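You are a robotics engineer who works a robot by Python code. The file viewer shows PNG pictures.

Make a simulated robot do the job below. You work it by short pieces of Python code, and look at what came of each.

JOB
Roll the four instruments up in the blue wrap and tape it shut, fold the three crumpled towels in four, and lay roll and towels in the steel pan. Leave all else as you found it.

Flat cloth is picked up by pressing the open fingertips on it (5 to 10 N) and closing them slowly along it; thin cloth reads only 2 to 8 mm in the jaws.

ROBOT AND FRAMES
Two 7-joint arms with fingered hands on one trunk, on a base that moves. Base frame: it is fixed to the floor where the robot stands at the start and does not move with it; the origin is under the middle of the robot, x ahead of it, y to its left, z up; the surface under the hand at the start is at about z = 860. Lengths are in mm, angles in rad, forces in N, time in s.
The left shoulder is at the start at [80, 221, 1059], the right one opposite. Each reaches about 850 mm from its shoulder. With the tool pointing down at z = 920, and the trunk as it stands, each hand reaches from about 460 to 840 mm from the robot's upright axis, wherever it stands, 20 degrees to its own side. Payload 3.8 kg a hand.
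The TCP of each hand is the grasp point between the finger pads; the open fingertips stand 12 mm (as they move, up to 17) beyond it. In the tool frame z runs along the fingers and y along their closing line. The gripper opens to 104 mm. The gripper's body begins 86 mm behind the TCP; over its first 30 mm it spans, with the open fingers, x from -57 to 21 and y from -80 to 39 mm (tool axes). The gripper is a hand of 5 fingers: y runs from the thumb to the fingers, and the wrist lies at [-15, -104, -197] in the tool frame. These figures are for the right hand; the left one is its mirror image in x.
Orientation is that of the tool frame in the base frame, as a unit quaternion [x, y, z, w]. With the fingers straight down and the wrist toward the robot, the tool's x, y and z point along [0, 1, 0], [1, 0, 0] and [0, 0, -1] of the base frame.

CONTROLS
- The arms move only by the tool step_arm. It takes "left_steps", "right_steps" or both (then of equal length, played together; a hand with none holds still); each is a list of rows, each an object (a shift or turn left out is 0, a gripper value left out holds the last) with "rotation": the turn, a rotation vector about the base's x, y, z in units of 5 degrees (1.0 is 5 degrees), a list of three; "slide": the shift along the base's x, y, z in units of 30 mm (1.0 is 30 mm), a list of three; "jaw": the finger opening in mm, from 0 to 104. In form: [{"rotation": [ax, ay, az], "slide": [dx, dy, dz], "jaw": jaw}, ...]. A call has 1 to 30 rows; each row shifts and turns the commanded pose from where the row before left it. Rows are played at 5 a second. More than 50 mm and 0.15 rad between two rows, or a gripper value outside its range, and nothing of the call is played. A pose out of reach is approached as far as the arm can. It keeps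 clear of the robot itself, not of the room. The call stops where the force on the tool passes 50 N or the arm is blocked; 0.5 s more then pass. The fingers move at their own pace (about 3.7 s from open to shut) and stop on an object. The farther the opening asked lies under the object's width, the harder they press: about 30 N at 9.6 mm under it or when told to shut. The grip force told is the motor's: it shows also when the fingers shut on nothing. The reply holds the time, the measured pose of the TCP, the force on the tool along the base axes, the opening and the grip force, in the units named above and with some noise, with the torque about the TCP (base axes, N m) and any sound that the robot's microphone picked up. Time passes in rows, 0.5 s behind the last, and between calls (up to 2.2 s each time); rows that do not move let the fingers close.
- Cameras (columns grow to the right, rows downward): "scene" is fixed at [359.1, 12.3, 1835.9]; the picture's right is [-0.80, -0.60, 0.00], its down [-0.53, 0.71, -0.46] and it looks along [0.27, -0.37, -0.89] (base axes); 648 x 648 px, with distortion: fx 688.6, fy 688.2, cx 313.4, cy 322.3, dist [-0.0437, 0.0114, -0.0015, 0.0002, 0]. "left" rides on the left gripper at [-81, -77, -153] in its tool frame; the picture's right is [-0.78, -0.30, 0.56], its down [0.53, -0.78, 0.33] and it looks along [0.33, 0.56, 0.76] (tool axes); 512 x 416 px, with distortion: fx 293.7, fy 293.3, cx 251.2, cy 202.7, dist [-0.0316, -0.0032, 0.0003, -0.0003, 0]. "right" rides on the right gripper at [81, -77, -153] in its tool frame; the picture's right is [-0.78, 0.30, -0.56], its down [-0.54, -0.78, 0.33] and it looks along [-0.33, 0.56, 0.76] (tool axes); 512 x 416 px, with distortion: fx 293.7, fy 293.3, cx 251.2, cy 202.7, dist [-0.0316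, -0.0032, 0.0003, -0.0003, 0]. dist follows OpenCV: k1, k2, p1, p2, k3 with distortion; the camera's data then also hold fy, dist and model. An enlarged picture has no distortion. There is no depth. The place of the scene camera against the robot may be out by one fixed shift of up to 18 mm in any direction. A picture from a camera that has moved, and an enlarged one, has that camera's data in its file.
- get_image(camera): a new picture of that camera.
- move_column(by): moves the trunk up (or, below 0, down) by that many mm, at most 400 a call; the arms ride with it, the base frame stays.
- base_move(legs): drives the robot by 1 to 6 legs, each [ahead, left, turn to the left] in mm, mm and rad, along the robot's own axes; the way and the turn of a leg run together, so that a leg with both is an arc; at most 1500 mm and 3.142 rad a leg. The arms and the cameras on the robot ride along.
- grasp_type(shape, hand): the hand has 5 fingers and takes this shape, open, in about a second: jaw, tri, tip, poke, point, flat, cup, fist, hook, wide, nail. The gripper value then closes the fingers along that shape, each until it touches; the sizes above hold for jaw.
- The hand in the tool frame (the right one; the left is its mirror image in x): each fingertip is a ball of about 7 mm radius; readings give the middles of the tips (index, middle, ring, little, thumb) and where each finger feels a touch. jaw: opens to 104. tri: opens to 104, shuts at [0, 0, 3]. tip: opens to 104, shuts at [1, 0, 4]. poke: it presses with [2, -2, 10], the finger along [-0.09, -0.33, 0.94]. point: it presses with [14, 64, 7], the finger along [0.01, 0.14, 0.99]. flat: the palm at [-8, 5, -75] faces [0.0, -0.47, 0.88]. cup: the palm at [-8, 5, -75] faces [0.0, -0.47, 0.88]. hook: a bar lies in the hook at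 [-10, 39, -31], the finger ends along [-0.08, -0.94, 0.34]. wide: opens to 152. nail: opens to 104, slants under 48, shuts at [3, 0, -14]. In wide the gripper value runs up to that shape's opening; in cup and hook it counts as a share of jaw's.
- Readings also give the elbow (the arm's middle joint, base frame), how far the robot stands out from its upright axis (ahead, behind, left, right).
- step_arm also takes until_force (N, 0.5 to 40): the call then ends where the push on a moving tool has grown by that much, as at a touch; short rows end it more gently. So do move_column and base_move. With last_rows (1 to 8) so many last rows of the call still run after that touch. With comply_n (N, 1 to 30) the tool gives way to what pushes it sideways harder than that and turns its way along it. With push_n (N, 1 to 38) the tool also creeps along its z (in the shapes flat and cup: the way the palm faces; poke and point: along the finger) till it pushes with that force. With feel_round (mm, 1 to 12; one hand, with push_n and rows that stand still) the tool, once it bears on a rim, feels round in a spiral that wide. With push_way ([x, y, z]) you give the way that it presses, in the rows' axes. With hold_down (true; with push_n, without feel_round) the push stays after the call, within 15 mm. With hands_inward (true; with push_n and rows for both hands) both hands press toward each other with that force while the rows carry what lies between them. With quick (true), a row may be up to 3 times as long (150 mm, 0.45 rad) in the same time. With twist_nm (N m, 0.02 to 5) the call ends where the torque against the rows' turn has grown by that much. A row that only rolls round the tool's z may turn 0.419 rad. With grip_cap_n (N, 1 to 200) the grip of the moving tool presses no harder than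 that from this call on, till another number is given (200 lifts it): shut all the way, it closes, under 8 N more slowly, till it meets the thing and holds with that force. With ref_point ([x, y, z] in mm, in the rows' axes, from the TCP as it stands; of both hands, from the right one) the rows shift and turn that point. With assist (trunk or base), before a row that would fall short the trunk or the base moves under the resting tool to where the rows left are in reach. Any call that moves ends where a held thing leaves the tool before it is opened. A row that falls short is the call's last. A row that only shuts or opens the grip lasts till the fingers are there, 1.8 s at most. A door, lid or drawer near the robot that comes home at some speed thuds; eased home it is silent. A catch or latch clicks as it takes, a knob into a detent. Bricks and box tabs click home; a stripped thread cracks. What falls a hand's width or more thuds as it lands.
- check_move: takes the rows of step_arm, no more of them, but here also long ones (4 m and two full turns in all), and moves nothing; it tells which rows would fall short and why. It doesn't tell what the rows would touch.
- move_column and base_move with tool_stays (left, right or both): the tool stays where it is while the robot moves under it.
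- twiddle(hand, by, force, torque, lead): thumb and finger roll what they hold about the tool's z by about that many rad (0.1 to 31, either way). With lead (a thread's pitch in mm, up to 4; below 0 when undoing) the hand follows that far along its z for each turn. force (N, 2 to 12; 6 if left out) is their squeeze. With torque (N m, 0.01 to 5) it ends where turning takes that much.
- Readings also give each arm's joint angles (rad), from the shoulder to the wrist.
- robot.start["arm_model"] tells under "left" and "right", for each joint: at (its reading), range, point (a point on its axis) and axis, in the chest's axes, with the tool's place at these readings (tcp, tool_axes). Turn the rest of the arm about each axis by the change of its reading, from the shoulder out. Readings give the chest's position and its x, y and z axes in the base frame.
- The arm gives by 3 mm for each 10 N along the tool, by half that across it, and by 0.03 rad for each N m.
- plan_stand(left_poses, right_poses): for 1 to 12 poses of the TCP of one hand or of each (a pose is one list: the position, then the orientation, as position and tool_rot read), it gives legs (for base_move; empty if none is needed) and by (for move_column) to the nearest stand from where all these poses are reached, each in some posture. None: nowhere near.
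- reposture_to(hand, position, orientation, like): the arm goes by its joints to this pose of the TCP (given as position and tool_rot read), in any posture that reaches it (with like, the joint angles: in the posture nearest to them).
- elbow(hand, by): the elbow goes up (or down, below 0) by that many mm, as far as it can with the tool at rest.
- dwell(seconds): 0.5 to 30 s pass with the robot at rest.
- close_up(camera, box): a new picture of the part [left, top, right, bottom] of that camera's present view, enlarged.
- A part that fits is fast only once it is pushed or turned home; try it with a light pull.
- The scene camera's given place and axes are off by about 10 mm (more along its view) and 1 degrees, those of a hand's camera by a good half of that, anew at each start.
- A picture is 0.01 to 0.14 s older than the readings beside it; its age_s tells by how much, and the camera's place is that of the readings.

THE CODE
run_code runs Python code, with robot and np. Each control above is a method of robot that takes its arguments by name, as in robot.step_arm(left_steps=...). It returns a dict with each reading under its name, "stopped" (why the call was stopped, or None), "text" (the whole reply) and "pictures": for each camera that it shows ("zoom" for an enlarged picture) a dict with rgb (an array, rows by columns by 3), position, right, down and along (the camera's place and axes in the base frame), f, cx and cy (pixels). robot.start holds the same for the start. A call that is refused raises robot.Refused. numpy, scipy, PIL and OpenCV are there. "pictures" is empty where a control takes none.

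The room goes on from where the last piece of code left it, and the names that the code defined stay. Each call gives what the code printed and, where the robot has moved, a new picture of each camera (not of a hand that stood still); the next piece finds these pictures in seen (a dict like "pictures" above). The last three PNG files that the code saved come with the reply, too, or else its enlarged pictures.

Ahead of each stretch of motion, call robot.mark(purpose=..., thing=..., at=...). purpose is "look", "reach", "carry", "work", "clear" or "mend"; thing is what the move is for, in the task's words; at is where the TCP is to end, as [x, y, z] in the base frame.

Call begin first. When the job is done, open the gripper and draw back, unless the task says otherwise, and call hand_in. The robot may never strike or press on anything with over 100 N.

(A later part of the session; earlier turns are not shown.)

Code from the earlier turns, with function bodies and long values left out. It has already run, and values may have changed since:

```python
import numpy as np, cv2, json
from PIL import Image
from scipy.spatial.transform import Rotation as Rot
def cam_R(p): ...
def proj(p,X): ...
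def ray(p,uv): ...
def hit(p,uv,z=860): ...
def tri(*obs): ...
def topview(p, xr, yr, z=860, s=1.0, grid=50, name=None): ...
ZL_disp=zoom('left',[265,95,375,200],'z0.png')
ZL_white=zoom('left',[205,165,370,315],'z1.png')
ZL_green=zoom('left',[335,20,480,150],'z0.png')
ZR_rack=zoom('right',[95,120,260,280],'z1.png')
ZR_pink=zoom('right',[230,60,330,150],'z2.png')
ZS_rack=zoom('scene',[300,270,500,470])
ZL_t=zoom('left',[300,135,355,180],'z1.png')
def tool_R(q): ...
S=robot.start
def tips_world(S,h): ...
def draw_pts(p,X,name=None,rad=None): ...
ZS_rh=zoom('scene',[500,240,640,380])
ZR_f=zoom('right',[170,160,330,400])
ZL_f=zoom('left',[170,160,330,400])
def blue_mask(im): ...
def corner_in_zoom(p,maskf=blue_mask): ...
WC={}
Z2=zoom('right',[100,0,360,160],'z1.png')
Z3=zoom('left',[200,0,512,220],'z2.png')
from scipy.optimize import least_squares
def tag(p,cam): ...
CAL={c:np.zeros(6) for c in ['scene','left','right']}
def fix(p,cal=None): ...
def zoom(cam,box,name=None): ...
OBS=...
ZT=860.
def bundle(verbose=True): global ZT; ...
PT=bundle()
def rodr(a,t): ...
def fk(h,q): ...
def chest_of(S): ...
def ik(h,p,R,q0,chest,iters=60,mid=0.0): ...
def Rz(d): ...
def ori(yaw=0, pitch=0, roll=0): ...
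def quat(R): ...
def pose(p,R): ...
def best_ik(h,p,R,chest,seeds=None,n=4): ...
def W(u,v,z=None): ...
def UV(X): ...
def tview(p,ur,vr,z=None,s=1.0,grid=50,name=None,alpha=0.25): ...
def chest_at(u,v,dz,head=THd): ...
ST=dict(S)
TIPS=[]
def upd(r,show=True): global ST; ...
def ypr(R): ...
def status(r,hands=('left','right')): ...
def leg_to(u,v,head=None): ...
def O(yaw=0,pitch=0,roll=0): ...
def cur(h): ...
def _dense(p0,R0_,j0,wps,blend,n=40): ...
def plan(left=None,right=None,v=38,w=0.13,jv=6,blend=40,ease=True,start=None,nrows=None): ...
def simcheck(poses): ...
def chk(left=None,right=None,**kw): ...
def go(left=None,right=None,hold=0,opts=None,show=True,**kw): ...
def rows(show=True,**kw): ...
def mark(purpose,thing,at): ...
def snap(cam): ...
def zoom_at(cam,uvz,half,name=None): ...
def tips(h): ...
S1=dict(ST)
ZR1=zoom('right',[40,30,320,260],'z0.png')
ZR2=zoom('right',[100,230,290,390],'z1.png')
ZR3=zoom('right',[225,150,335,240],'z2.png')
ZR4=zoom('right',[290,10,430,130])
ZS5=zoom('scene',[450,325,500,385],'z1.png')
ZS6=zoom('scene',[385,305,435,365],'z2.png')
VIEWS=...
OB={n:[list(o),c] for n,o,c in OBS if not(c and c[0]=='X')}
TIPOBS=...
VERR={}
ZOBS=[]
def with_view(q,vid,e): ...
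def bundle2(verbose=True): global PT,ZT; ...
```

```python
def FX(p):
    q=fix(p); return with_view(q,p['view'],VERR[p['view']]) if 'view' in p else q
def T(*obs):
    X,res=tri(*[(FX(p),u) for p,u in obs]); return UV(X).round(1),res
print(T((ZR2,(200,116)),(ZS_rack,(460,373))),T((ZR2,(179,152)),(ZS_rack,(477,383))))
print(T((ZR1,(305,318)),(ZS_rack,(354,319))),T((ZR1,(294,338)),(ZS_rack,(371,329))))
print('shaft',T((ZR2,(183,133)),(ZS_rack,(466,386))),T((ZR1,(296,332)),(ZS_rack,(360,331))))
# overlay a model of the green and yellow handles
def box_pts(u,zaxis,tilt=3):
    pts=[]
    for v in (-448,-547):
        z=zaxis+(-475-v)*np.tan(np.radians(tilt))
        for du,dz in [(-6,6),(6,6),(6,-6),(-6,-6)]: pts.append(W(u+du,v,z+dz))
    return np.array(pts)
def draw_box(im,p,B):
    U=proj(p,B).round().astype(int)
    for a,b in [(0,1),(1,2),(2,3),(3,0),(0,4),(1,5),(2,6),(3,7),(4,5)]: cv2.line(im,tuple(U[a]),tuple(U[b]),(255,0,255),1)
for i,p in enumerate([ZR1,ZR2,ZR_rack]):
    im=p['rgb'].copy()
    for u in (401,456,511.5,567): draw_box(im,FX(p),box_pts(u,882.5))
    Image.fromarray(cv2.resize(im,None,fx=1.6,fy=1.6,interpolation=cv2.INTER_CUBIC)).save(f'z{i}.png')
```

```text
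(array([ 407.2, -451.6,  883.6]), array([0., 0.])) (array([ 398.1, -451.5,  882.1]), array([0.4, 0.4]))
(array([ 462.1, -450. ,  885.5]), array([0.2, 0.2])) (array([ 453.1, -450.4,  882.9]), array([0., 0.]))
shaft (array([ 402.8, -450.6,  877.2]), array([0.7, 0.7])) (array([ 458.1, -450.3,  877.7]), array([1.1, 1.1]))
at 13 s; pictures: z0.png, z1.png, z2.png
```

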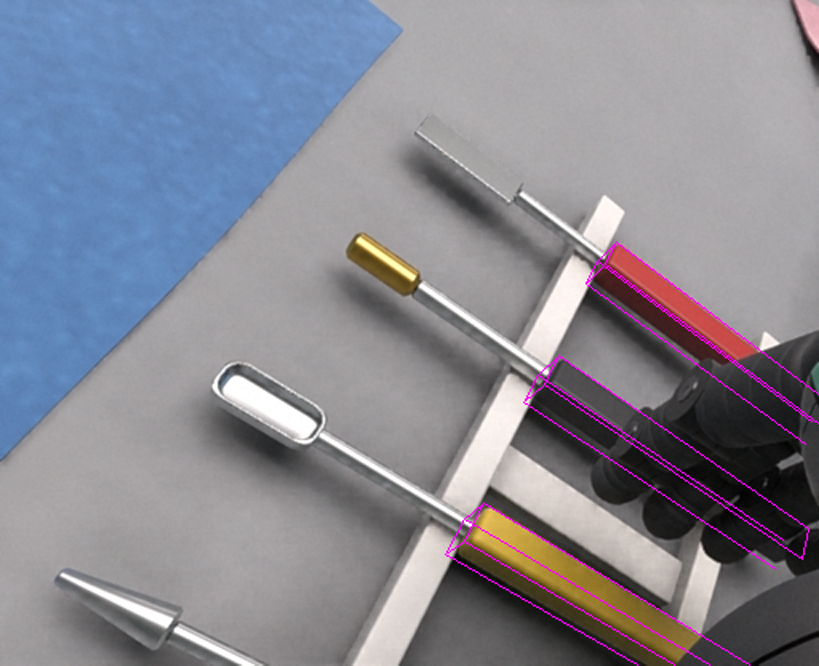

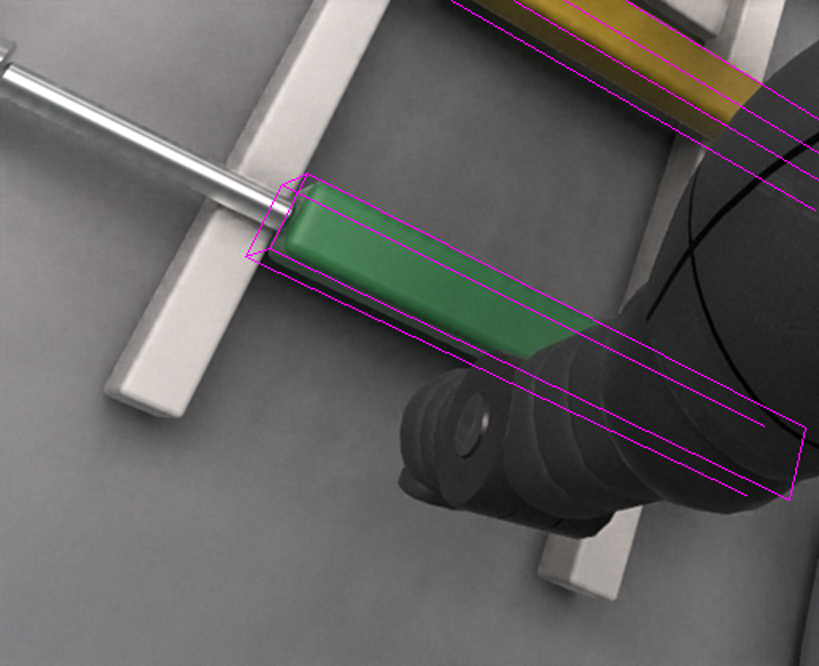

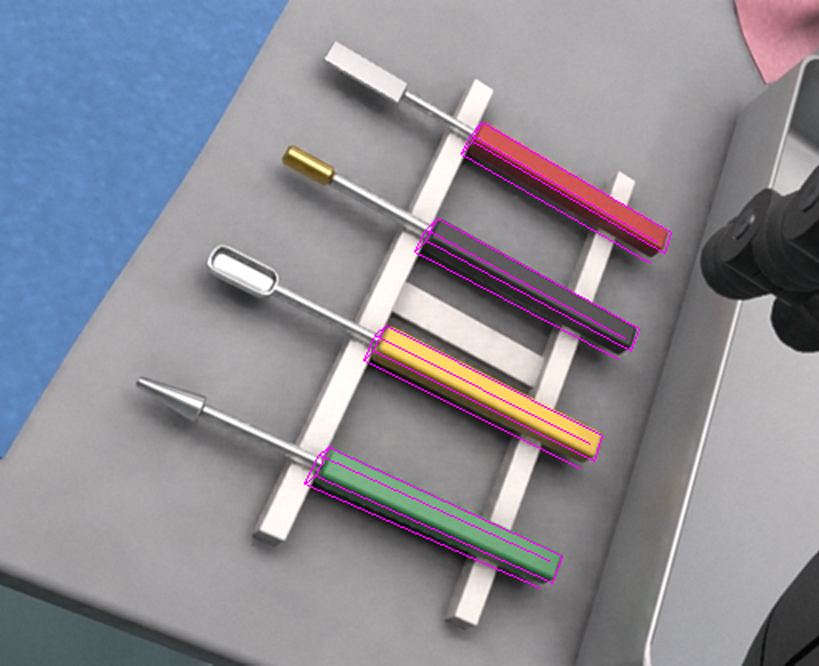

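```python
def steps(h,pts,R=None):
    # pts: list of (uvz, jaw[, R]) one per row, absolute
    p,Rc=cur(h); out=[]
    for e in pts:
        X=W(*e[0]); row={'slide':[float(x) for x in (X-p)/30]}; p=X
        Rn=e[2] if len(e)>2 else R
        if Rn is not None: row['rotation']=[float(x) for x in Rot.from_matrix(Rn@Rc.T).as_rotvec()/np.radians(5)]; Rc=Rn
        if e[1] is not None: row['jaw']=float(e[1])
        out.append(row)
    return out
mark('reach','instruments (green and yellow)',(408,-476,887))
pts=[((429.5,-476,905),80),((430,-476,895),76),((430,-476,889),None),((430,-476,887),None)]
for w in np.arange(71,25,-5): pts.append(((395+(w-5)/2 if w<70 else 429,-476,887),w))
r=rows(right_steps=steps('right',pts,O(0,0,1))+[{}],grip_cap_n=12)
print(r['right_fingertips']); print(tips('right'))
Za=zoom_at('right',(410,-450,882),70,'z0.png'); Zb=zoom_at('scene',(420,-465,890),100,'z1.png')
```

```text
t 16.2 stopped: None
  right uvz [ 405.7 -476.5  887.4] ypr [-0.  -0.   0.9] F [0.5, -0.1, 0.5] w 26.5 gf 0.0 q [ 0.1   0.78 -0.44  1.89  0.38 -1.03  0.64]
  extra {'right_touch': [[5.3, 14.1, 3.7], [-11.0, 14.0, 4.9], [-28.5, 14.0, 1.2], None, [0.3, -9.9, 1.3]], "right joints allow a turn about the tool's z of": [3.491, -3.491]}
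[[6.2, 20.0, 3.1], [-10.9, 20.0, 2.7], [-27.7, 19.7, 0.1], [-42.6, 21.0, -12.0], [0.7, -16.0, 2.2]]
[[ 425.7 -470.2  884.4]
 [ 425.7 -487.3  884.5]
 [ 425.4 -504.2  886.9]
 [ 426.7 -519.3  898.7]
 [ 389.7 -475.7  885.2]]
at 16 s; pictures: scene, right, z0.png, z1.png
```

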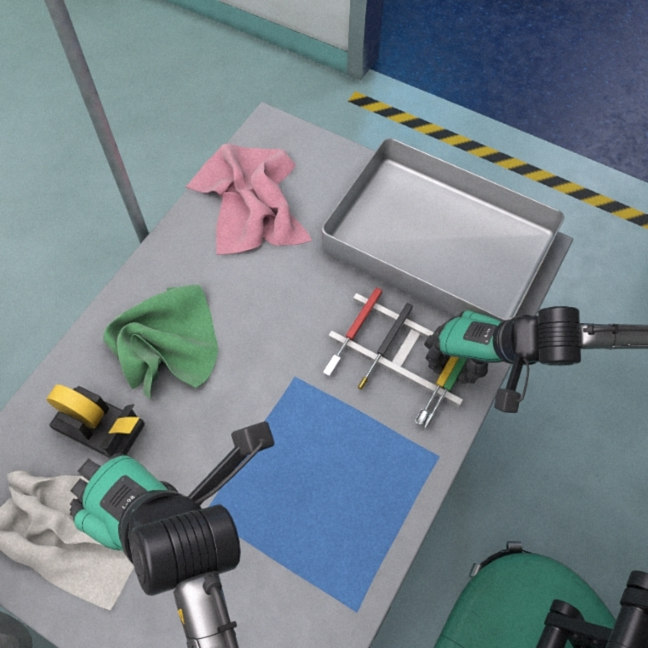

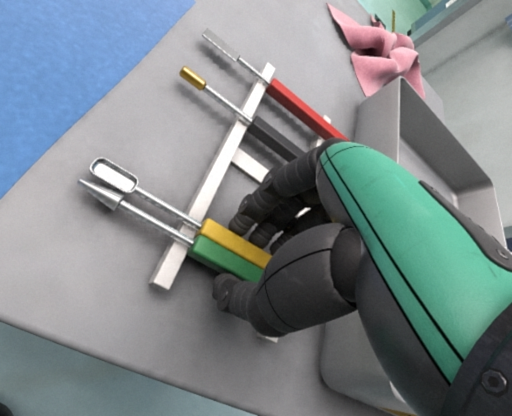

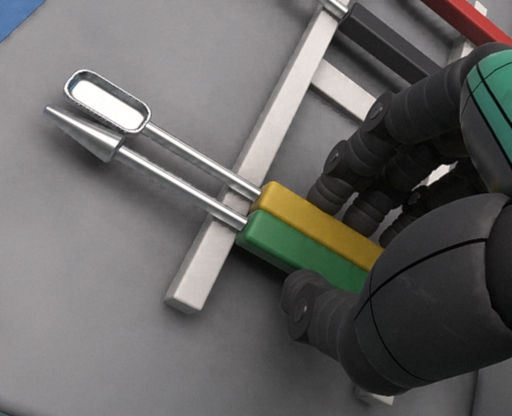

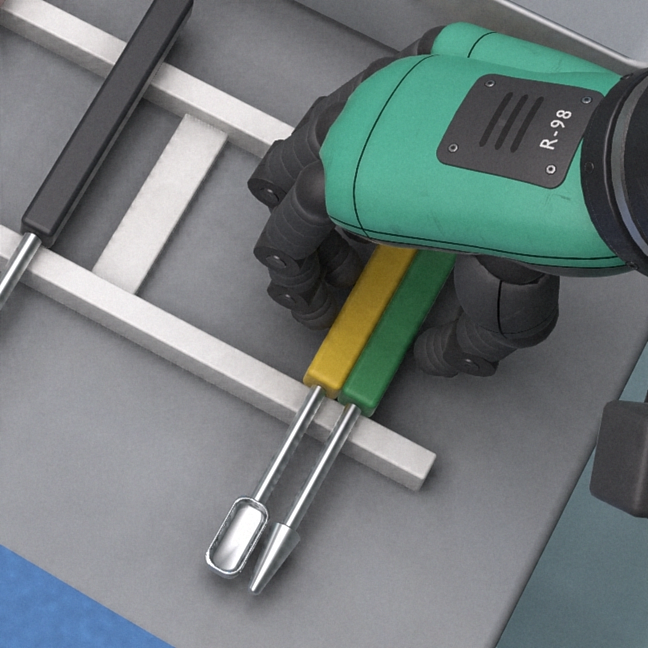

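```python
r=rows(right_steps=[{'jaw':14},{}],grip_cap_n=12)
print(r['right_fingertips'])
if r['right_grip_force']>3 and r['right_grip_width']>18:
    mark('carry','instruments (green and yellow) onto the blue wrap',(458,-245,879))
    r=go(right=[((406,-476,912),O(0,0,1)),((458,-250,915),O(0,0,3.5)),((458,-245,889),O(0,0,4))],v=[12,35,14],blend=20,hold=1)
    print(r['right_fingertips'])
    Za=zoom_at('right',(460,-215,882),80,'z0.png'); Zb=zoom_at('scene',(460,-235,890),120,'z1.png')
```

```text
t 21.9 stopped: None
  right uvz [ 405.8 -476.2  887.4] ypr [-0.  -0.   0.9] F [0.1, 0.0, -0.3] w 19.5 gf 12.1 q [ 0.1   0.78 -0.44  1.89  0.38 -1.03  0.64]
  extra {'left_mean force': [0.17, -0.2, -0.12], 'right_mean force': [0.14, -0.08, -0.41], 'right_touch': [[6.2, 13.0, 3.8], [-11.1, 11.7, 3.4], [-27.9, 10.0, 0.1], None, [-1.0, -12.8, 2.9]], "right joints allow a turn about the tool's z of": [3.491, -3.491]}
[[5.7, 15.8, 4.0], [-11.2, 15.9, 3.1], [-27.9, 15.6, -0.3], [-42.4, 14.2, -11.9], [-0.1, -19.0, 3.3]]
t 24.9 stopped: None
  right uvz [ 457.3 -245.   889.1] ypr [-0.1  0.   4.1] F [0.2, -0.3, -0.4] w 19.5 gf 11.6 q [ 0.44  0.2  -0.76  1.55  0.03 -1.21  0.82]
  extra {'right_touch': [[6.2, 11.9, 3.7], [-11.1, 10.2, 3.2], [-27.1, 11.3, 0.1], None, [-0.7, -12.3, 3.3]], "right joints allow a turn about the tool's z of": [1.222, -2.094]}
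[[5.7, 15.8, 4.0], [-11.4, 17.4, 3.0], [-27.3, 16.0, -0.2], [-42.4, 14.2, -11.9], [-1.4, -17.7, 2.8]]
at 25 s; pictures: scene, right, z0.png, z1.png
```

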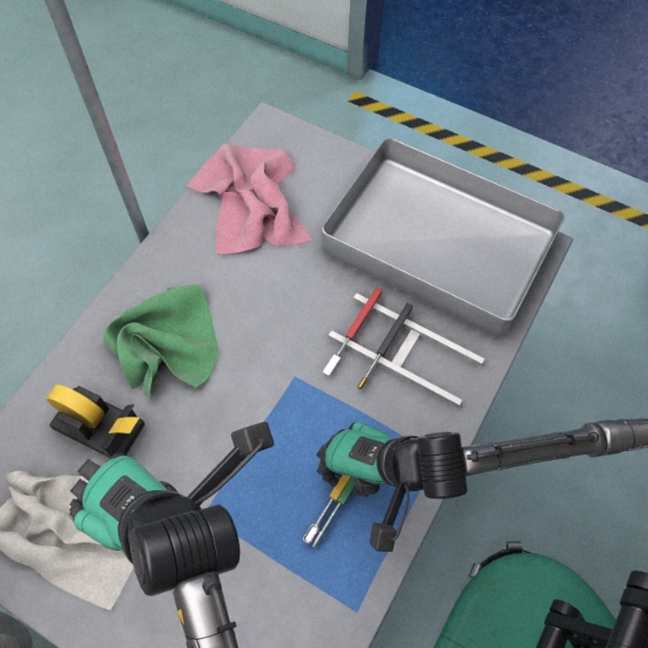

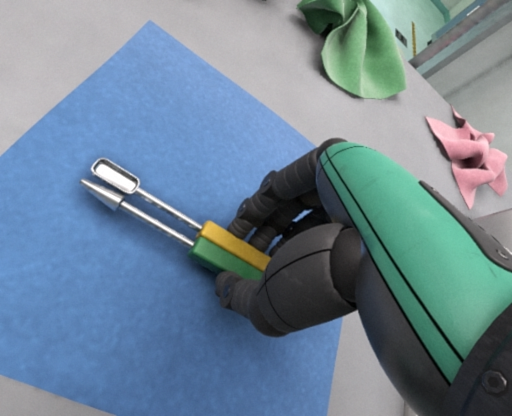

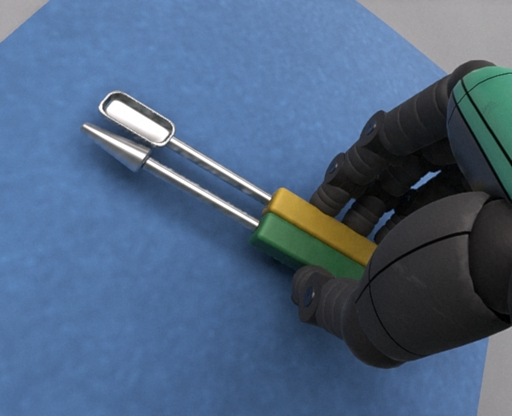

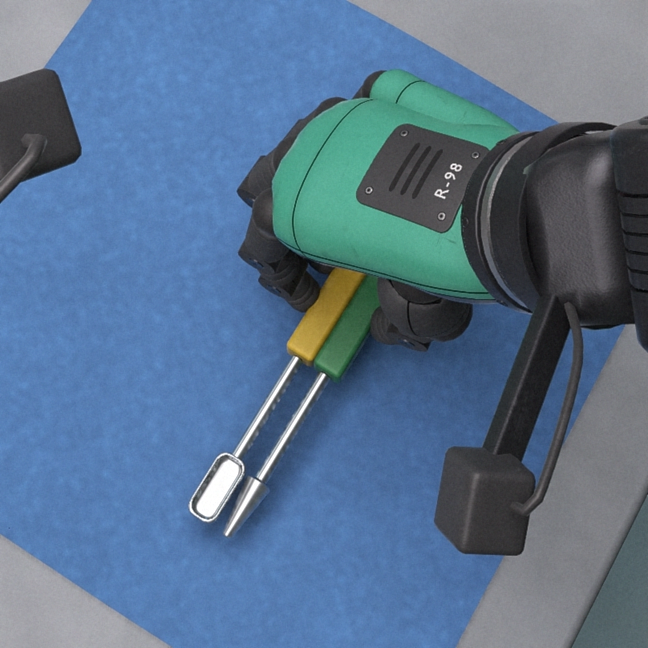

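```python
r=rows(right_steps=steps('right',[((458,-245,z),None) for z in (885,882,880,878,876.5,875,873.5,872)]),until_force=1.5)
print(r['right_fingertips'],r['right_moment']); print(tips('right'))
Za=zoom_at('right',(460,-215,875),70,'z0.png')
```

```text
t 26.5 stopped: stopped in row 5 (right hand): the force on the tool changed by as much as was asked; the commanded pose now lies on the row's line, as far along as the tool got
  right uvz [ 458.8 -245.3  879.1] ypr [-0.1  0.   4.1] F [0.1, -0.5, 1.5] w 18.3 gf 11.7 q [ 0.44  0.2  -0.76  1.52  0.03 -1.18  0.82]
  extra {'right_touch': [[5.8, 12.6, 3.6], [-11.0, 11.3, 3.1], [-26.4, 10.8, 0.2], None, [0.0, -12.2, 3.4]], "right joints allow a turn about the tool's z of": [1.222, -2.094], 'stopped in row 5 (right hand)': "the force on the tool changed by as much as was asked; the commanded pose now lies on the row's line, as far along as the tool got"}
[[5.7, 15.8, 4.0], [-11.4, 17.4, 3.0], [-26.5, 17.0, -0.3], [-43.0, 13.4, -12.4], [0.5, -16.6, 2.2]] [0.02, 0.01, 0.02]
[[ 474.7 -239.4  875.5]
 [ 476.2 -256.5  875.3]
 [ 475.8 -271.8  877.5]
 [ 472.2 -289.1  888.4]
 [ 442.2 -244.6  876.9]]
at 26 s; pictures: scene, right, z0.png
```

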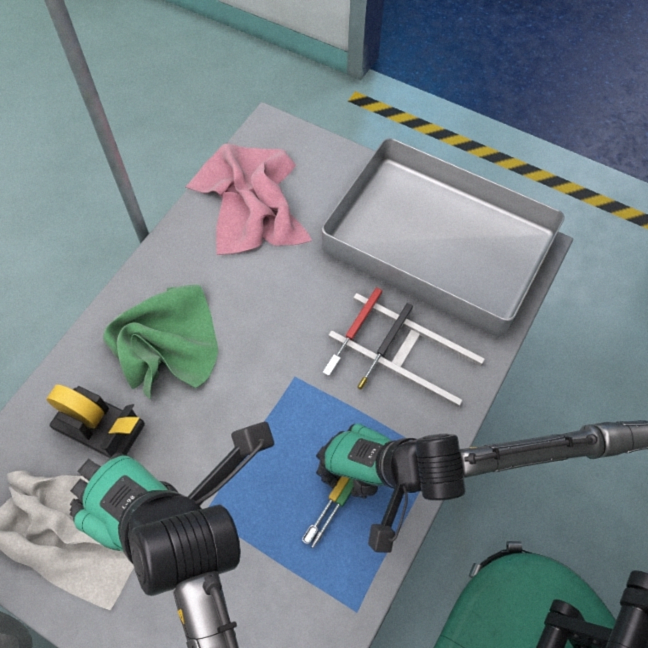

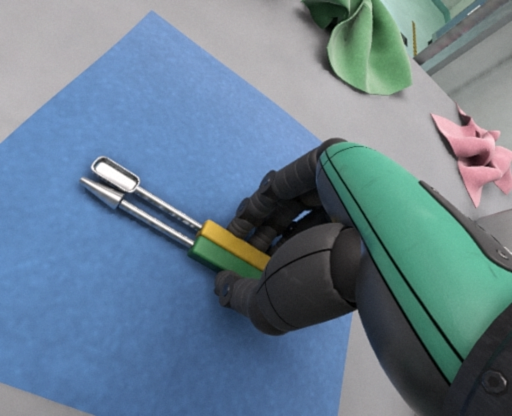

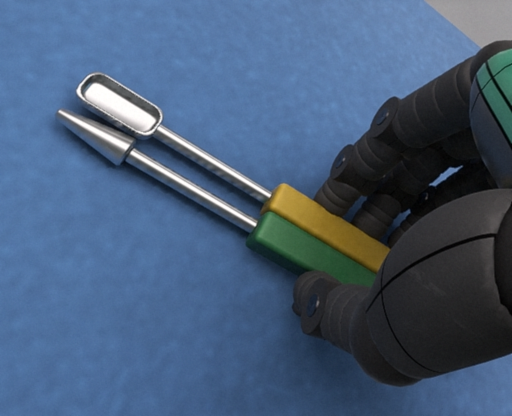

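```python
mark('clear','instruments (green and yellow)',(458,-245,905))
r=rows(right_steps=[{'jaw':33},{},{}],show=False)
mark('reach','instruments (black and red)',(516,-476,887))
D=110.3
r=go(right=[((459,-245,925),O(0,0,3),40),((540,-470,930),O(0,0,1),78),((430+D,-476,900),O(0,0,1),78)],v=[20,36,20],blend=25,show=False,jv=5.6)
pts=[((430+D,-476,892),76),((430+D,-476,888),None),((430+D,-476,887),None)]
for w in np.arange(71,25,-5): pts.append(((D+(395+(w-5)/2 if w<70 else 429),-476,887),w))
r=rows(right_steps=steps('right',pts,O(0,0,1))+[{}],grip_cap_n=12)
print(r['right_fingertips']); print(tips('right'))
Za=zoom_at('right',(520,-450,882),70,'z0.png'); Zb=zoom_at('scene',(460,-235,875),120,'z1.png')
```

```text
t 34.1 stopped: None
  right uvz [ 516.  -476.   887.5] ypr [-0.5  0.2  0.6] F [0.6, -0.2, 0.4] w 27.3 gf 0.1 q [ 0.46  0.56 -0.52  1.44  0.43 -1.    0.44]
  extra {"right joints allow a turn about the tool's z of": [1.92, -1.396]}
[[5.6, 19.8, 3.2], [-11.1, 19.5, 2.1], [-26.1, 20.3, -0.1], [-42.6, 22.7, -11.8], [0.2, -19.1, 1.6]]
[[ 535.8 -470.5  884.4]
 [ 535.4 -487.2  885.3]
 [ 536.  -502.3  887.4]
 [ 538.2 -518.9  898.9]
 [ 496.9 -475.6  885.8]]
at 34 s; pictures: scene, right, z0.png, z1.png
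```

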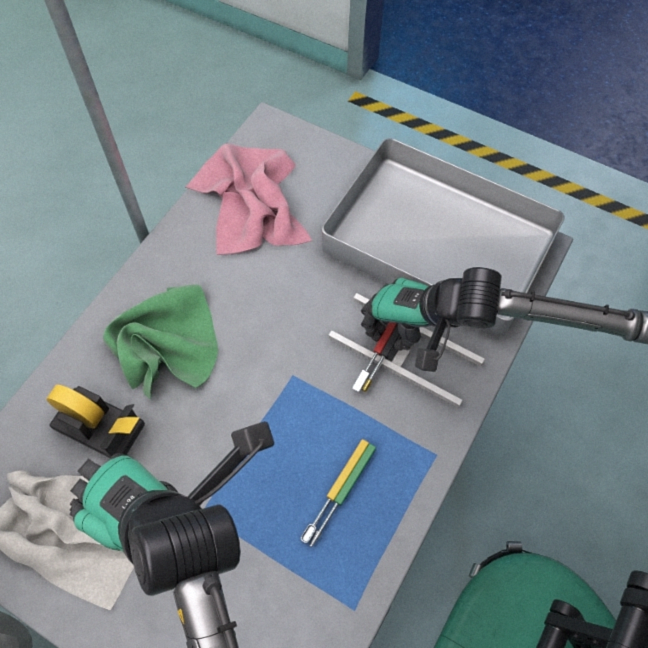

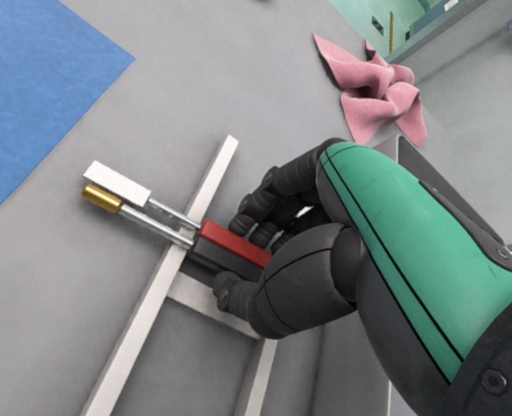

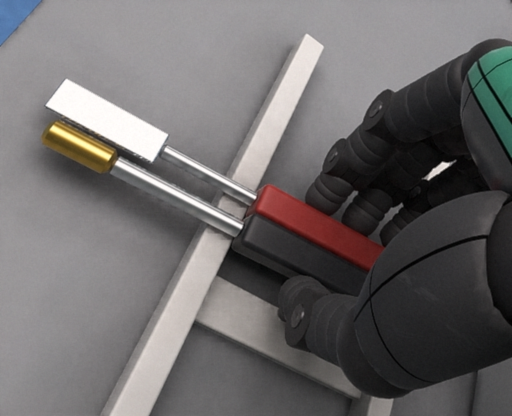

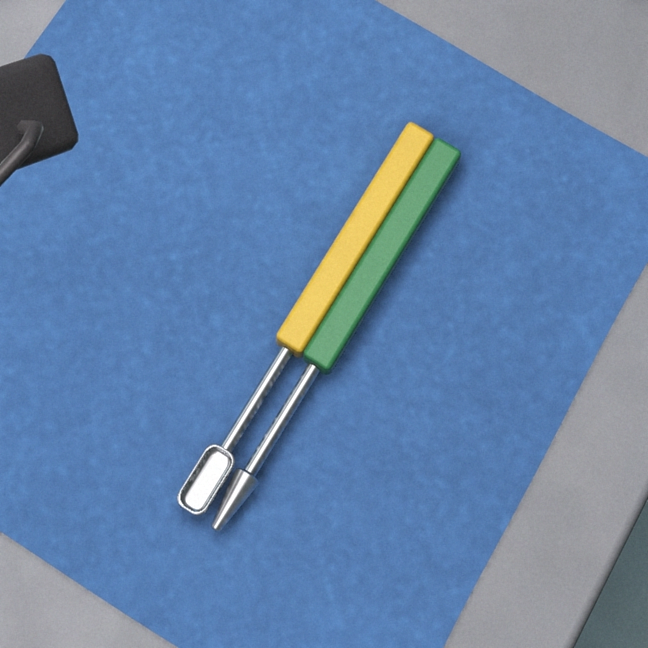

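```python
c1=UV(hit(fix(Zb),(434,139),ZT+13)); c2=UV(hit(fix(Zb),(302,352),ZT+13)); print(c1,c2)
ub=(c1[0]+c2[0])/2
r=rows(right_steps=[{'jaw':14},{}],grip_cap_n=12)
print(r['right_fingertips'])
if r['right_grip_force']>3 and r['right_grip_width']>17:
    mark('carry','instruments (black and red) onto the blue wrap',(ub+1,-245,891))
    r=go(right=[((516,-476,914),O(0,0,1)),((ub+2,-252,925),O(0,0,3.5)),((ub+1,-245,898),O(0,0,4))],v=[12,35,14],blend=20,hold=1)
    print(r['right_fingertips'])
    Za=zoom_at('right',(460,-205,885),60,'z0.png'); Zb=zoom_at('scene',(460,-205,890),80,'z1.png')
```

```text
[ 458.36553758 -316.70740298  879.50306303] [ 460.53029566 -220.29114255  879.50306303]
t 39.4 stopped: None
  right uvz [ 515.9 -475.9  887.3] ypr [-0.5  0.2  0.6] F [0.3, -0.5, -0.5] w 20.3 gf 12.0 q [ 0.46  0.56 -0.52  1.44  0.43 -1.    0.44]
  extra {'left_mean force': [0.08, -0.09, -0.18], 'right_mean force': [0.19, -0.38, -0.25], 'right_touch': [[5.6, 12.3, 3.4], [-11.1, 11.0, 3.7], [-27.2, 9.9, -0.2], None, [0.6, -12.7, 3.1]], "right joints allow a turn about the tool's z of": [1.92, -1.396]}
[[6.6, 17.4, 4.3], [-11.4, 16.4, 4.2], [-26.7, 15.9, -0.7], [-41.8, 13.4, -11.5], [0.3, -18.8, 3.4]]
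t 42.5 stopped: None
  right uvz [ 460.  -245.2  897.7] ypr [ 0.2 -0.1  4. ] F [0.4, -0.3, -0.5] w 20.3 gf 12.2 q [ 0.47  0.22 -0.78  1.56  0.06 -1.23  0.82]
  extra {'right_touch': [[5.8, 11.6, 4.0], [-11.3, 11.7, 4.0], [-27.5, 10.7, 0.2], None, [0.3, -11.8, 2.8]], "right joints allow a turn about the tool's z of": [1.222, -2.094]}
[[6.6, 17.4, 4.3], [-11.0, 16.8, 3.8], [-26.7, 15.9, -0.7], [-41.8, 13.4, -11.5], [0.5, -17.2, 2.8]]
at 43 s; pictures: scene, right, z0.png, z1.png
```

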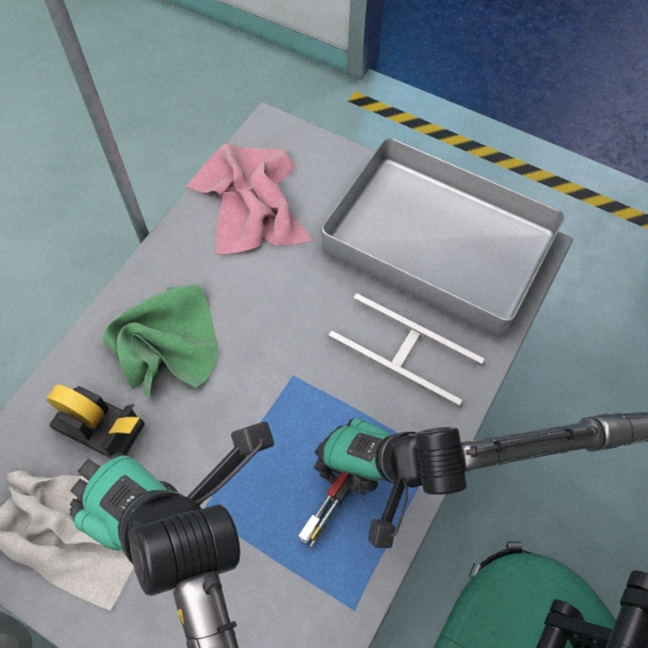

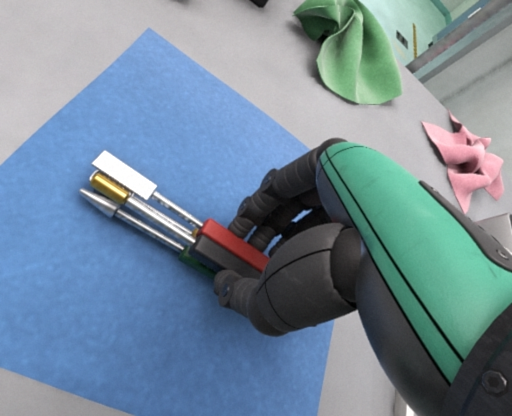

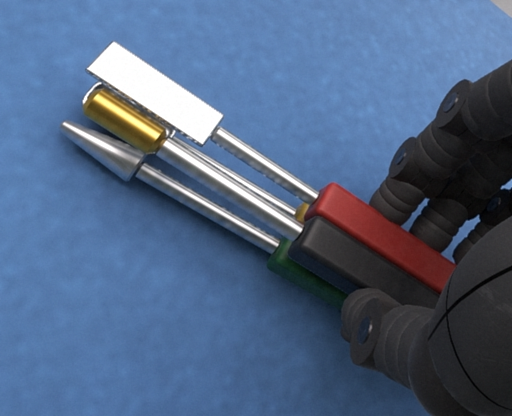

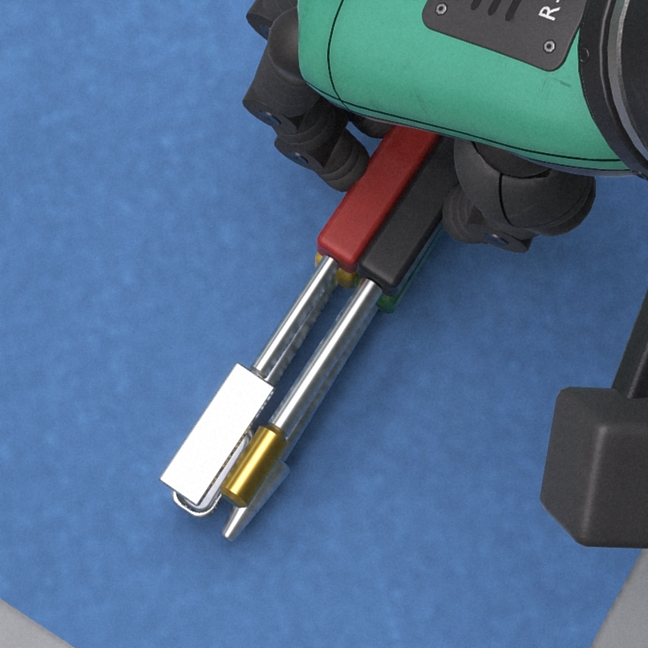

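```python
a=T((Za,(92,98)),(Zb,(232,499))); b=T((Za,(65,125)),(Zb,(228,537))); print(a,b)
a2=T((Za,(303,229)),(Zb,(371,285))); print('black shaft root',a2, 'upper junction',UV(hit(fix(Zb),(358,264),ZT+31.5)))
du=float(np.clip(b[0][0]-a[0][0],-2,2))*0.5; u0=UV(cur('right')[0])[0]+du; print(du)
r=rows(right_steps=steps('right',[((u0,-245,z),None) for z in (895,893,891.5,890,888.5,887)]),until_force=1.2)
Za=zoom_at('right',(460,-205,885),60,'z0.png'); Zb=zoom_at('scene',(460,-205,890),80,'z1.png')
```

```text
(array([ 456.2, -154.5,  902.3]), array([0.7, 0.7])) (array([ 454.5, -149.5,  881.7]), array([0.5, 0.5]))
black shaft root (array([ 454. , -216.8,  900.4]), array([0.5, 0.5])) upper junction [ 459.63967056 -220.65129886  898.00306303]
-0.8499999999999943
t 45.1 stopped: stopped in row 6 (right hand): the force on the tool changed by as much as was asked; the commanded pose now lies on the row's line, as far along as the tool got
  right uvz [ 459.8 -244.   890.5] ypr [ 0.4 -0.1  4.1] F [0.0, -0.2, 0.8] w 20.3 gf 12.0 q [ 0.46  0.21 -0.78  1.54  0.05 -1.21  0.82]
  extra {'right_touch': [[5.5, 12.5, 3.9], [-11.0, 10.4, 3.8], [-27.2, 9.9, 0.2], None, [-0.1, -11.9, 2.4]], "right joints allow a turn about the tool's z of": [1.222, -2.094], 'stopped in row 6 (right hand)': "the force on the tool changed by as much as was asked; the commanded pose now lies on the row's line, as far along as the tool got"}
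at 45 s; pictures: scene, right, z0.png, z1.png
```

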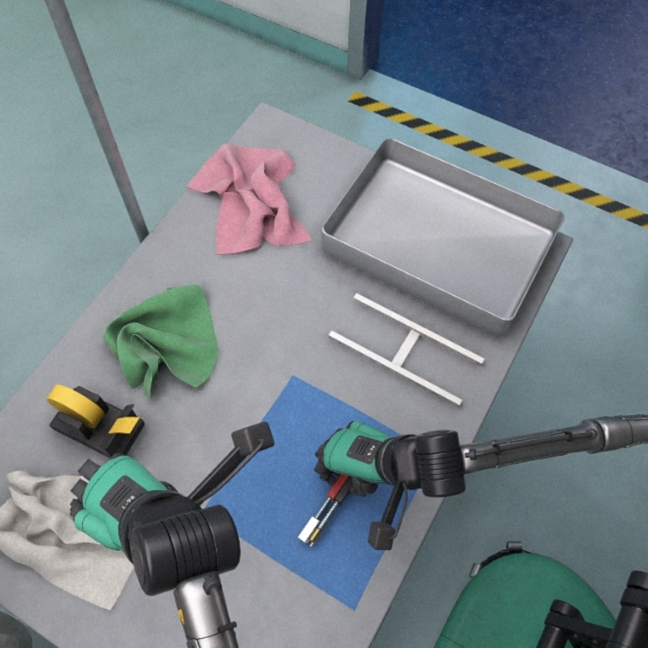

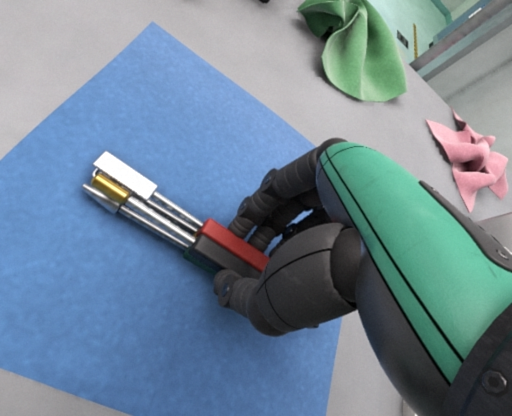

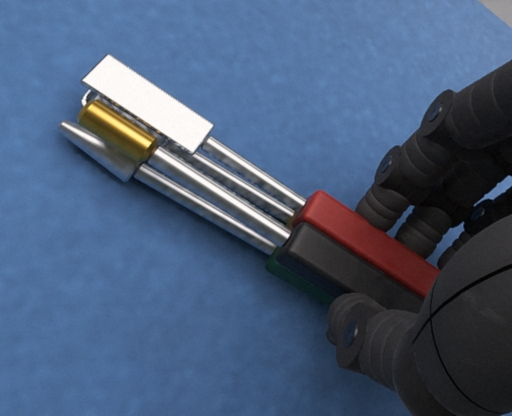

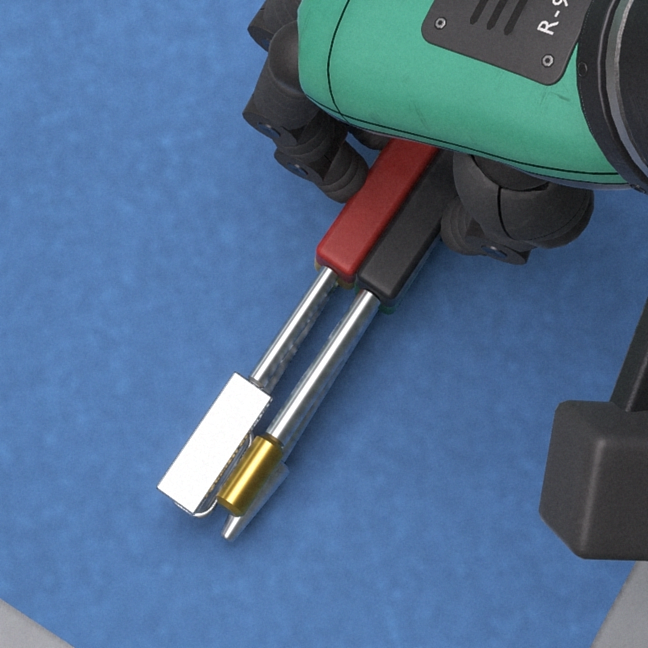

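```python
for n,u in [('FR',(292,375)),('NR',(436,454)),('NL',(355,607))]:
    p=zoom('scene',[u[0]-25,u[1]-25,u[0]+25,u[1]+25]); c=corner_in_zoom(p); print(n,c,[UV(hit(fix(p),k,ZT+1)).round(1) for k in c])
for h,sh,w,tp in TIPS[-40:]:
    if h=='right': print(round(w,1),tp[[0,1,2,4]].tolist())
```

```text
FR [(332, 323)] [array([ 613.7, -355.7,  867.5])]
Traceback (most recent call last):
  File "code25", line 3, in <module>
    p=zoom('scene',[u[0]-25,u[1]-25,u[0]+25,u[1]+25]); c=corner_in_zoom(p); print(n,c,[UV(hit(fix(p),k,ZT+1)).round(1) for k in c])
                                                         ~~~~~~~~~~~~~~^^^
  File "code7", line 7, in corner_in_zoom
    c=max(cv2.findContours(m,cv2.RETR_EXTERNAL,cv2.CHAIN_APPROX_NONE)[0],key=cv2.contourArea)
ValueError: max() iterable argument is empty
at 47 s; pictures: 092_zoom.png, 093_zoom.png
```

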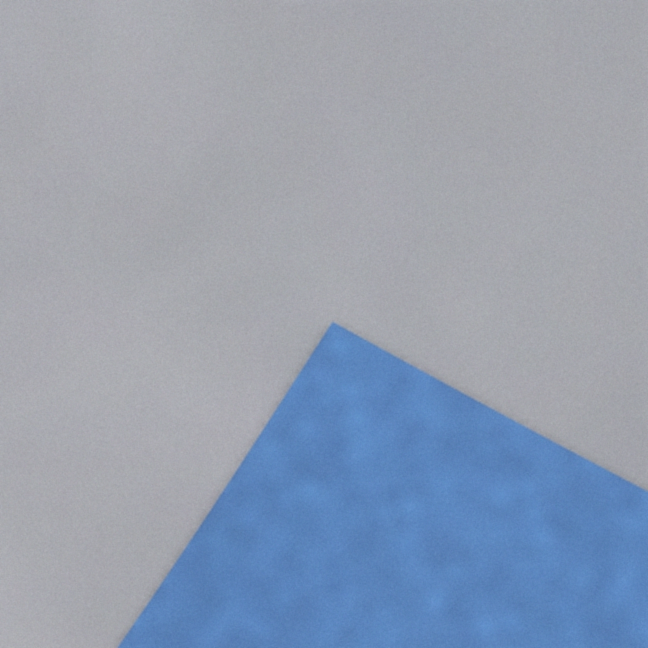

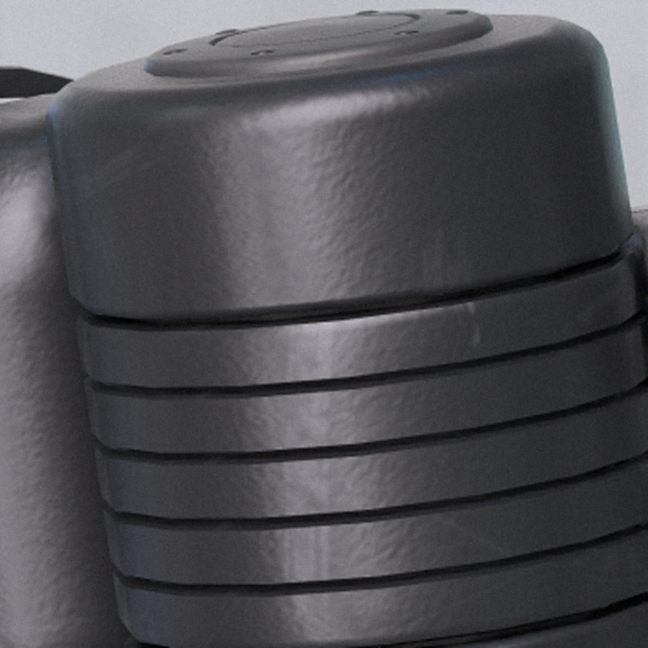

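```python
p=zoom('scene',[330,582,380,632]); c=corner_in_zoom(p); print(c,[UV(hit(fix(p),k,ZT+1)).round(1) for k in c])
Lw=[((560,-55,1090),O(-12),85),((400,-95,950),O(-42),38),((375,-119,897),O(-45,1),32)]
Rw=[((460,-245,930),O(5,0,3),34),((390,-335,925),O(42),32),((376,-347,897),O(45,1),32)]
chk(left=Lw,right=Rw)
```

```text
[(320, 375)] [array([ 363.3, -110.1,  867.5])]
 sim left err 0.0 margin 0.61 q [ 0.88  0.95 -1.41  1.89  0.85 -0.66  0.3 ] elbow [ 113.  213. 1193.]
 sim right err 0.0 margin 0.62 q [ 0.41  0.83 -0.84  1.89  0.83 -0.86  0.01] elbow [  65. -650. 1127.]
 rows 14
every row is in reach
left fingertips at the last pose, as now bent (base frame): [[424.0, -128.0, 896.0], [436.0, -116.0, 895.0], [448.0, -103.0, 899.0], [455.0, -90.0, 918.0], [339.0, -48.0, 895.0]]
right fingertips at the last pose, as now bent (base frame): [[411.0, -297.0, 894.0], [424.0, -308.0, 894.0], [436.0, -320.0, 898.0], [445.0, -331.0, 910.0], [393.0, -327.0, 894.0]]
at 49 s; pictures: scene, 094_zoom.png
```

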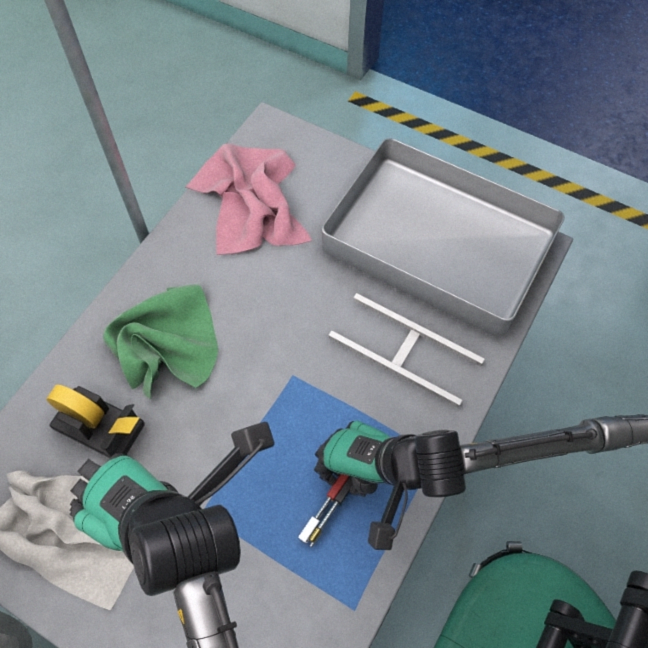

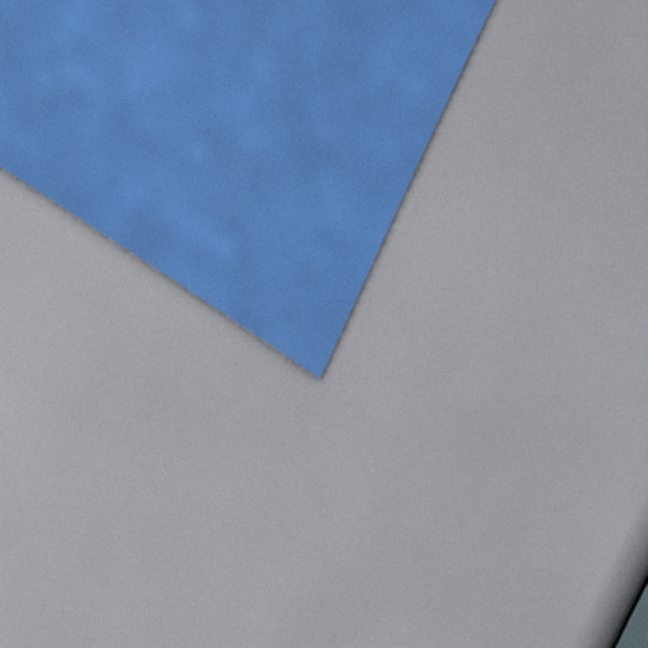

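```python
mark('clear','instruments (black and red)',(460,-245,930))
r=rows(right_steps=[{'jaw':34},{},{}],show=False)
mark('reach','blue wrap (near corners)',(376,-347,890))
Lw=[((565,-57,1100),O(-12),92),((400,-97,950),O(-42),40),((373.5,-120,890),O(-45,1),32)]
Rw=[((460,-245,930),O(2,0,3),34),((390,-335,925),O(42),32),((376,-347,890),O(45,1),32)]
r=go(left=Lw,right=Rw,v=[22,36,22],blend=20,hold=1)
print(tips('left'),tips('right'))
Za=zoom_at('right',(378,-345,868),55); draw_pts(fix(Za),tips_world(ST,'right')-[0,0,11],'z0.png',7)
Zc=zoom_at('left',(376,-122,868),55); draw_pts(fix(Zc),tips_world(ST,'left')-[0,0,11],'z1.png',7)
Zb=zoom_at('scene',(440,-235,880),150,'z2.png')
```

```text
t 53.8 stopped: None
  left uvz [ 373.2 -120.7  889.9] ypr [-45.    0.9  -0.3] F [0.1, -0.3, 0.0] w 33.1 gf 0.1 q [ 1.04  0.94 -1.63  1.87  0.83 -0.58  0.42]
  right uvz [ 376.  -347.   889.6] ypr [44.7  0.8  0.3] F [0.1, -0.1, 0.0] w 32.0 gf 0.1 q [ 0.31  0.76 -0.72  1.87  0.8  -0.91 -0.07]
  extra {"left joints allow a turn about the tool's z of": [0.175, -2.793], "right joints allow a turn about the tool's z of": [2.443, -3.142]}
[[ 385.1 -141.5  886.4]
 [ 398.  -128.1  886.2]
 [ 408.7 -117.4  890.1]
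 [ 422.1 -108.9  902. ]
 [ 356.5 -103.2  886.7]] [[ 388.1 -326.6  885.9]
 [ 400.1 -338.2  885.8]
 [ 412.5 -350.1  889.3]
 [ 424.5 -358.9  901.1]
 [ 358.4 -364.1  886.6]]
at 54 s; pictures: scene, right, left, z0.png, z1.png, z2.png
```

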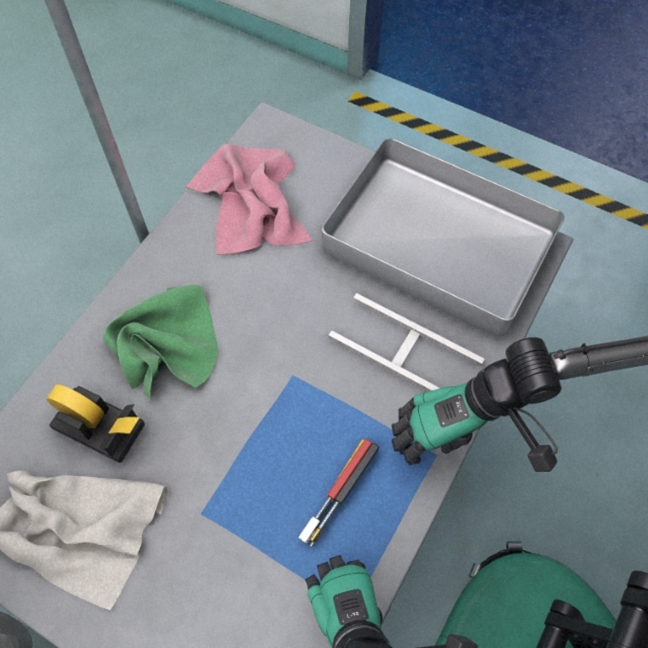

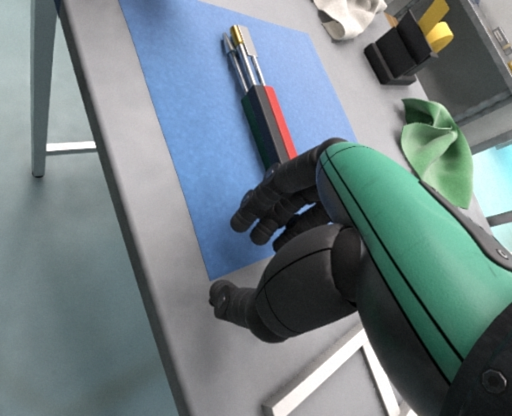

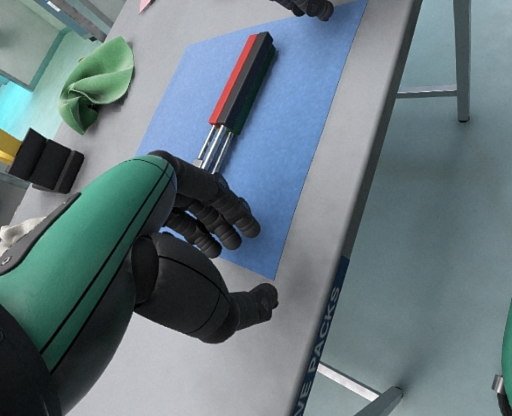

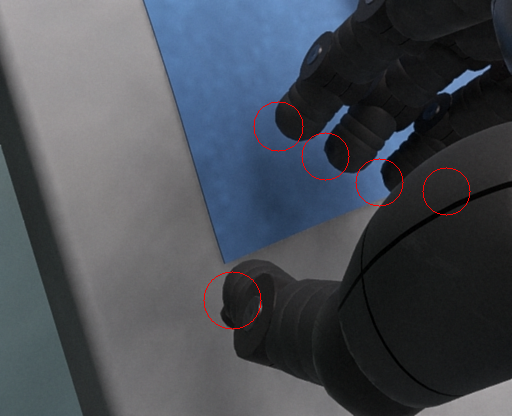

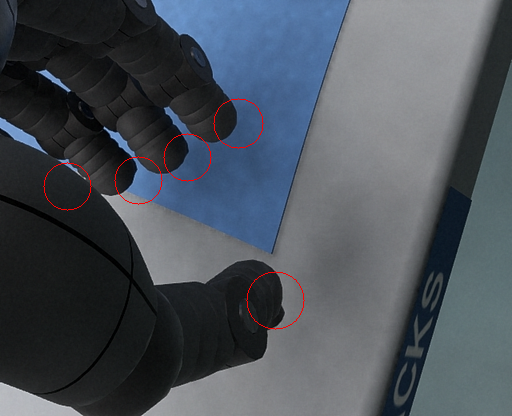

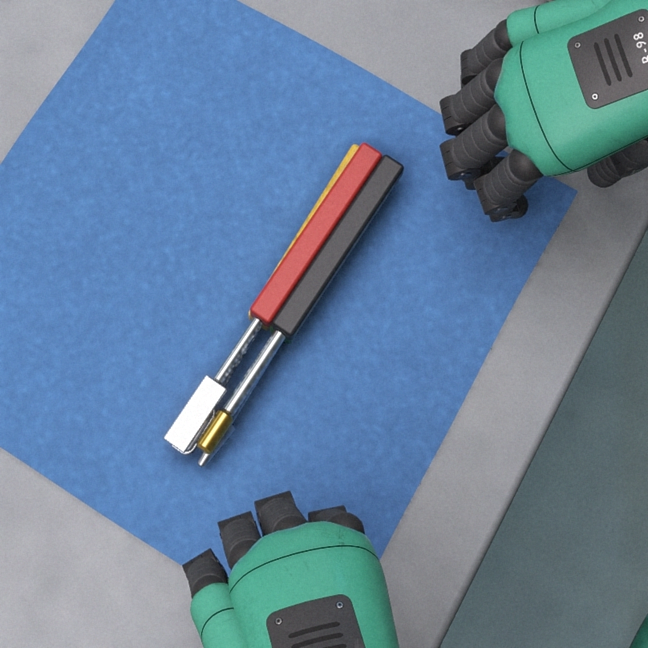

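```python
S2=dict(ST)
ZR_tape=zoom('right',[355,0,475,100]); ZL_tape2=zoom('left',[0,110,110,200]); ZS_white=zoom('scene',[0,445,190,635]); ZS_tape2=zoom('scene',[40,370,160,490])
def pinch_rows(h,w0,w1,n,keep=1.0,wait=0):
    # close from w0 to w1 in n rows; keep=1: fingers stay put, keep=-1: thumb stays put, 0: symmetric
    p,R=cur(h); d=R[:,1].copy(); d[2]=0; d/=np.linalg.norm(d); out=[{} for _ in range(wait)]
    for w in np.linspace(w0,w1,n+1)[1:]:
        out.append({'slide':[float(x) for x in d*keep*(w0-w1)/n/2/30],'jaw':float(max(w,0))})
    return out
mark('reach','blue wrap (near corners)',(387,-336,879))
r=rows(left_steps=steps('left',[((373.5,-120.5,884),None),((373.5,-120.5,881),None)]),right_steps=steps('right',[((376,-347,884),None),((376,-347,881),None)]),show=False)
r=rows(left_steps=pinch_rows('left',32,11,6,wait=3),right_steps=pinch_rows('right',32,11,6,wait=3),push_n=6,grip_cap_n=25)
print(tips('left'),tips('right'))
Za=zoom_at('right',(385,-340,872),45,'z0.png')
Zc=zoom_at('left',(382,-128,872),45,'z1.png')
Zb=zoom_at('scene',(440,-235,880),150,'z2.png')
```

```text
t 57.2 stopped: stopped in row 9 (left hand): the held thing left the tool; the commanded pose is now the measured one
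  left uvz [ 381.5 -127.3  874.8] ypr [-45.    1.   -0.2] F [0.4, -0.5, 1.7] w 10.9 gf 18.0 q [ 1.02  0.89 -1.62  1.8   0.82 -0.56  0.41]
  right uvz [ 383.9 -339.6  875.4] ypr [44.7  1.1  0. ] F [-0.7, -0.4, 3.3] w 8.2 gf 13.7 q [ 0.32  0.71 -0.74  1.8   0.78 -0.88 -0.09]
  extra {"left joints allow a turn about the tool's z of": [0.175, -2.793], "right joints allow a turn about the tool's z of": [2.443, -2.967], 'stopped in row 9 (left hand)': 'the held thing left the tool; the commanded pose is now the measured one'}
[[ 383.2 -137.6  872.5]
 [ 396.5 -126.8  873.1]
 [ 407.4 -115.2  874.5]
 [ 420.4 -105.4  886.8]
 [ 380.3 -127.1  876.4]] [[ 385.8 -329.5  873.1]
 [ 398.4 -341.5  873.2]
 [ 409.9 -353.9  875.6]
 [ 421.1 -362.9  887.3]
 [ 383.9 -340.   875.8]]
at 58 s; pictures: scene, right, left, z0.png, z1.png, z2.png
```

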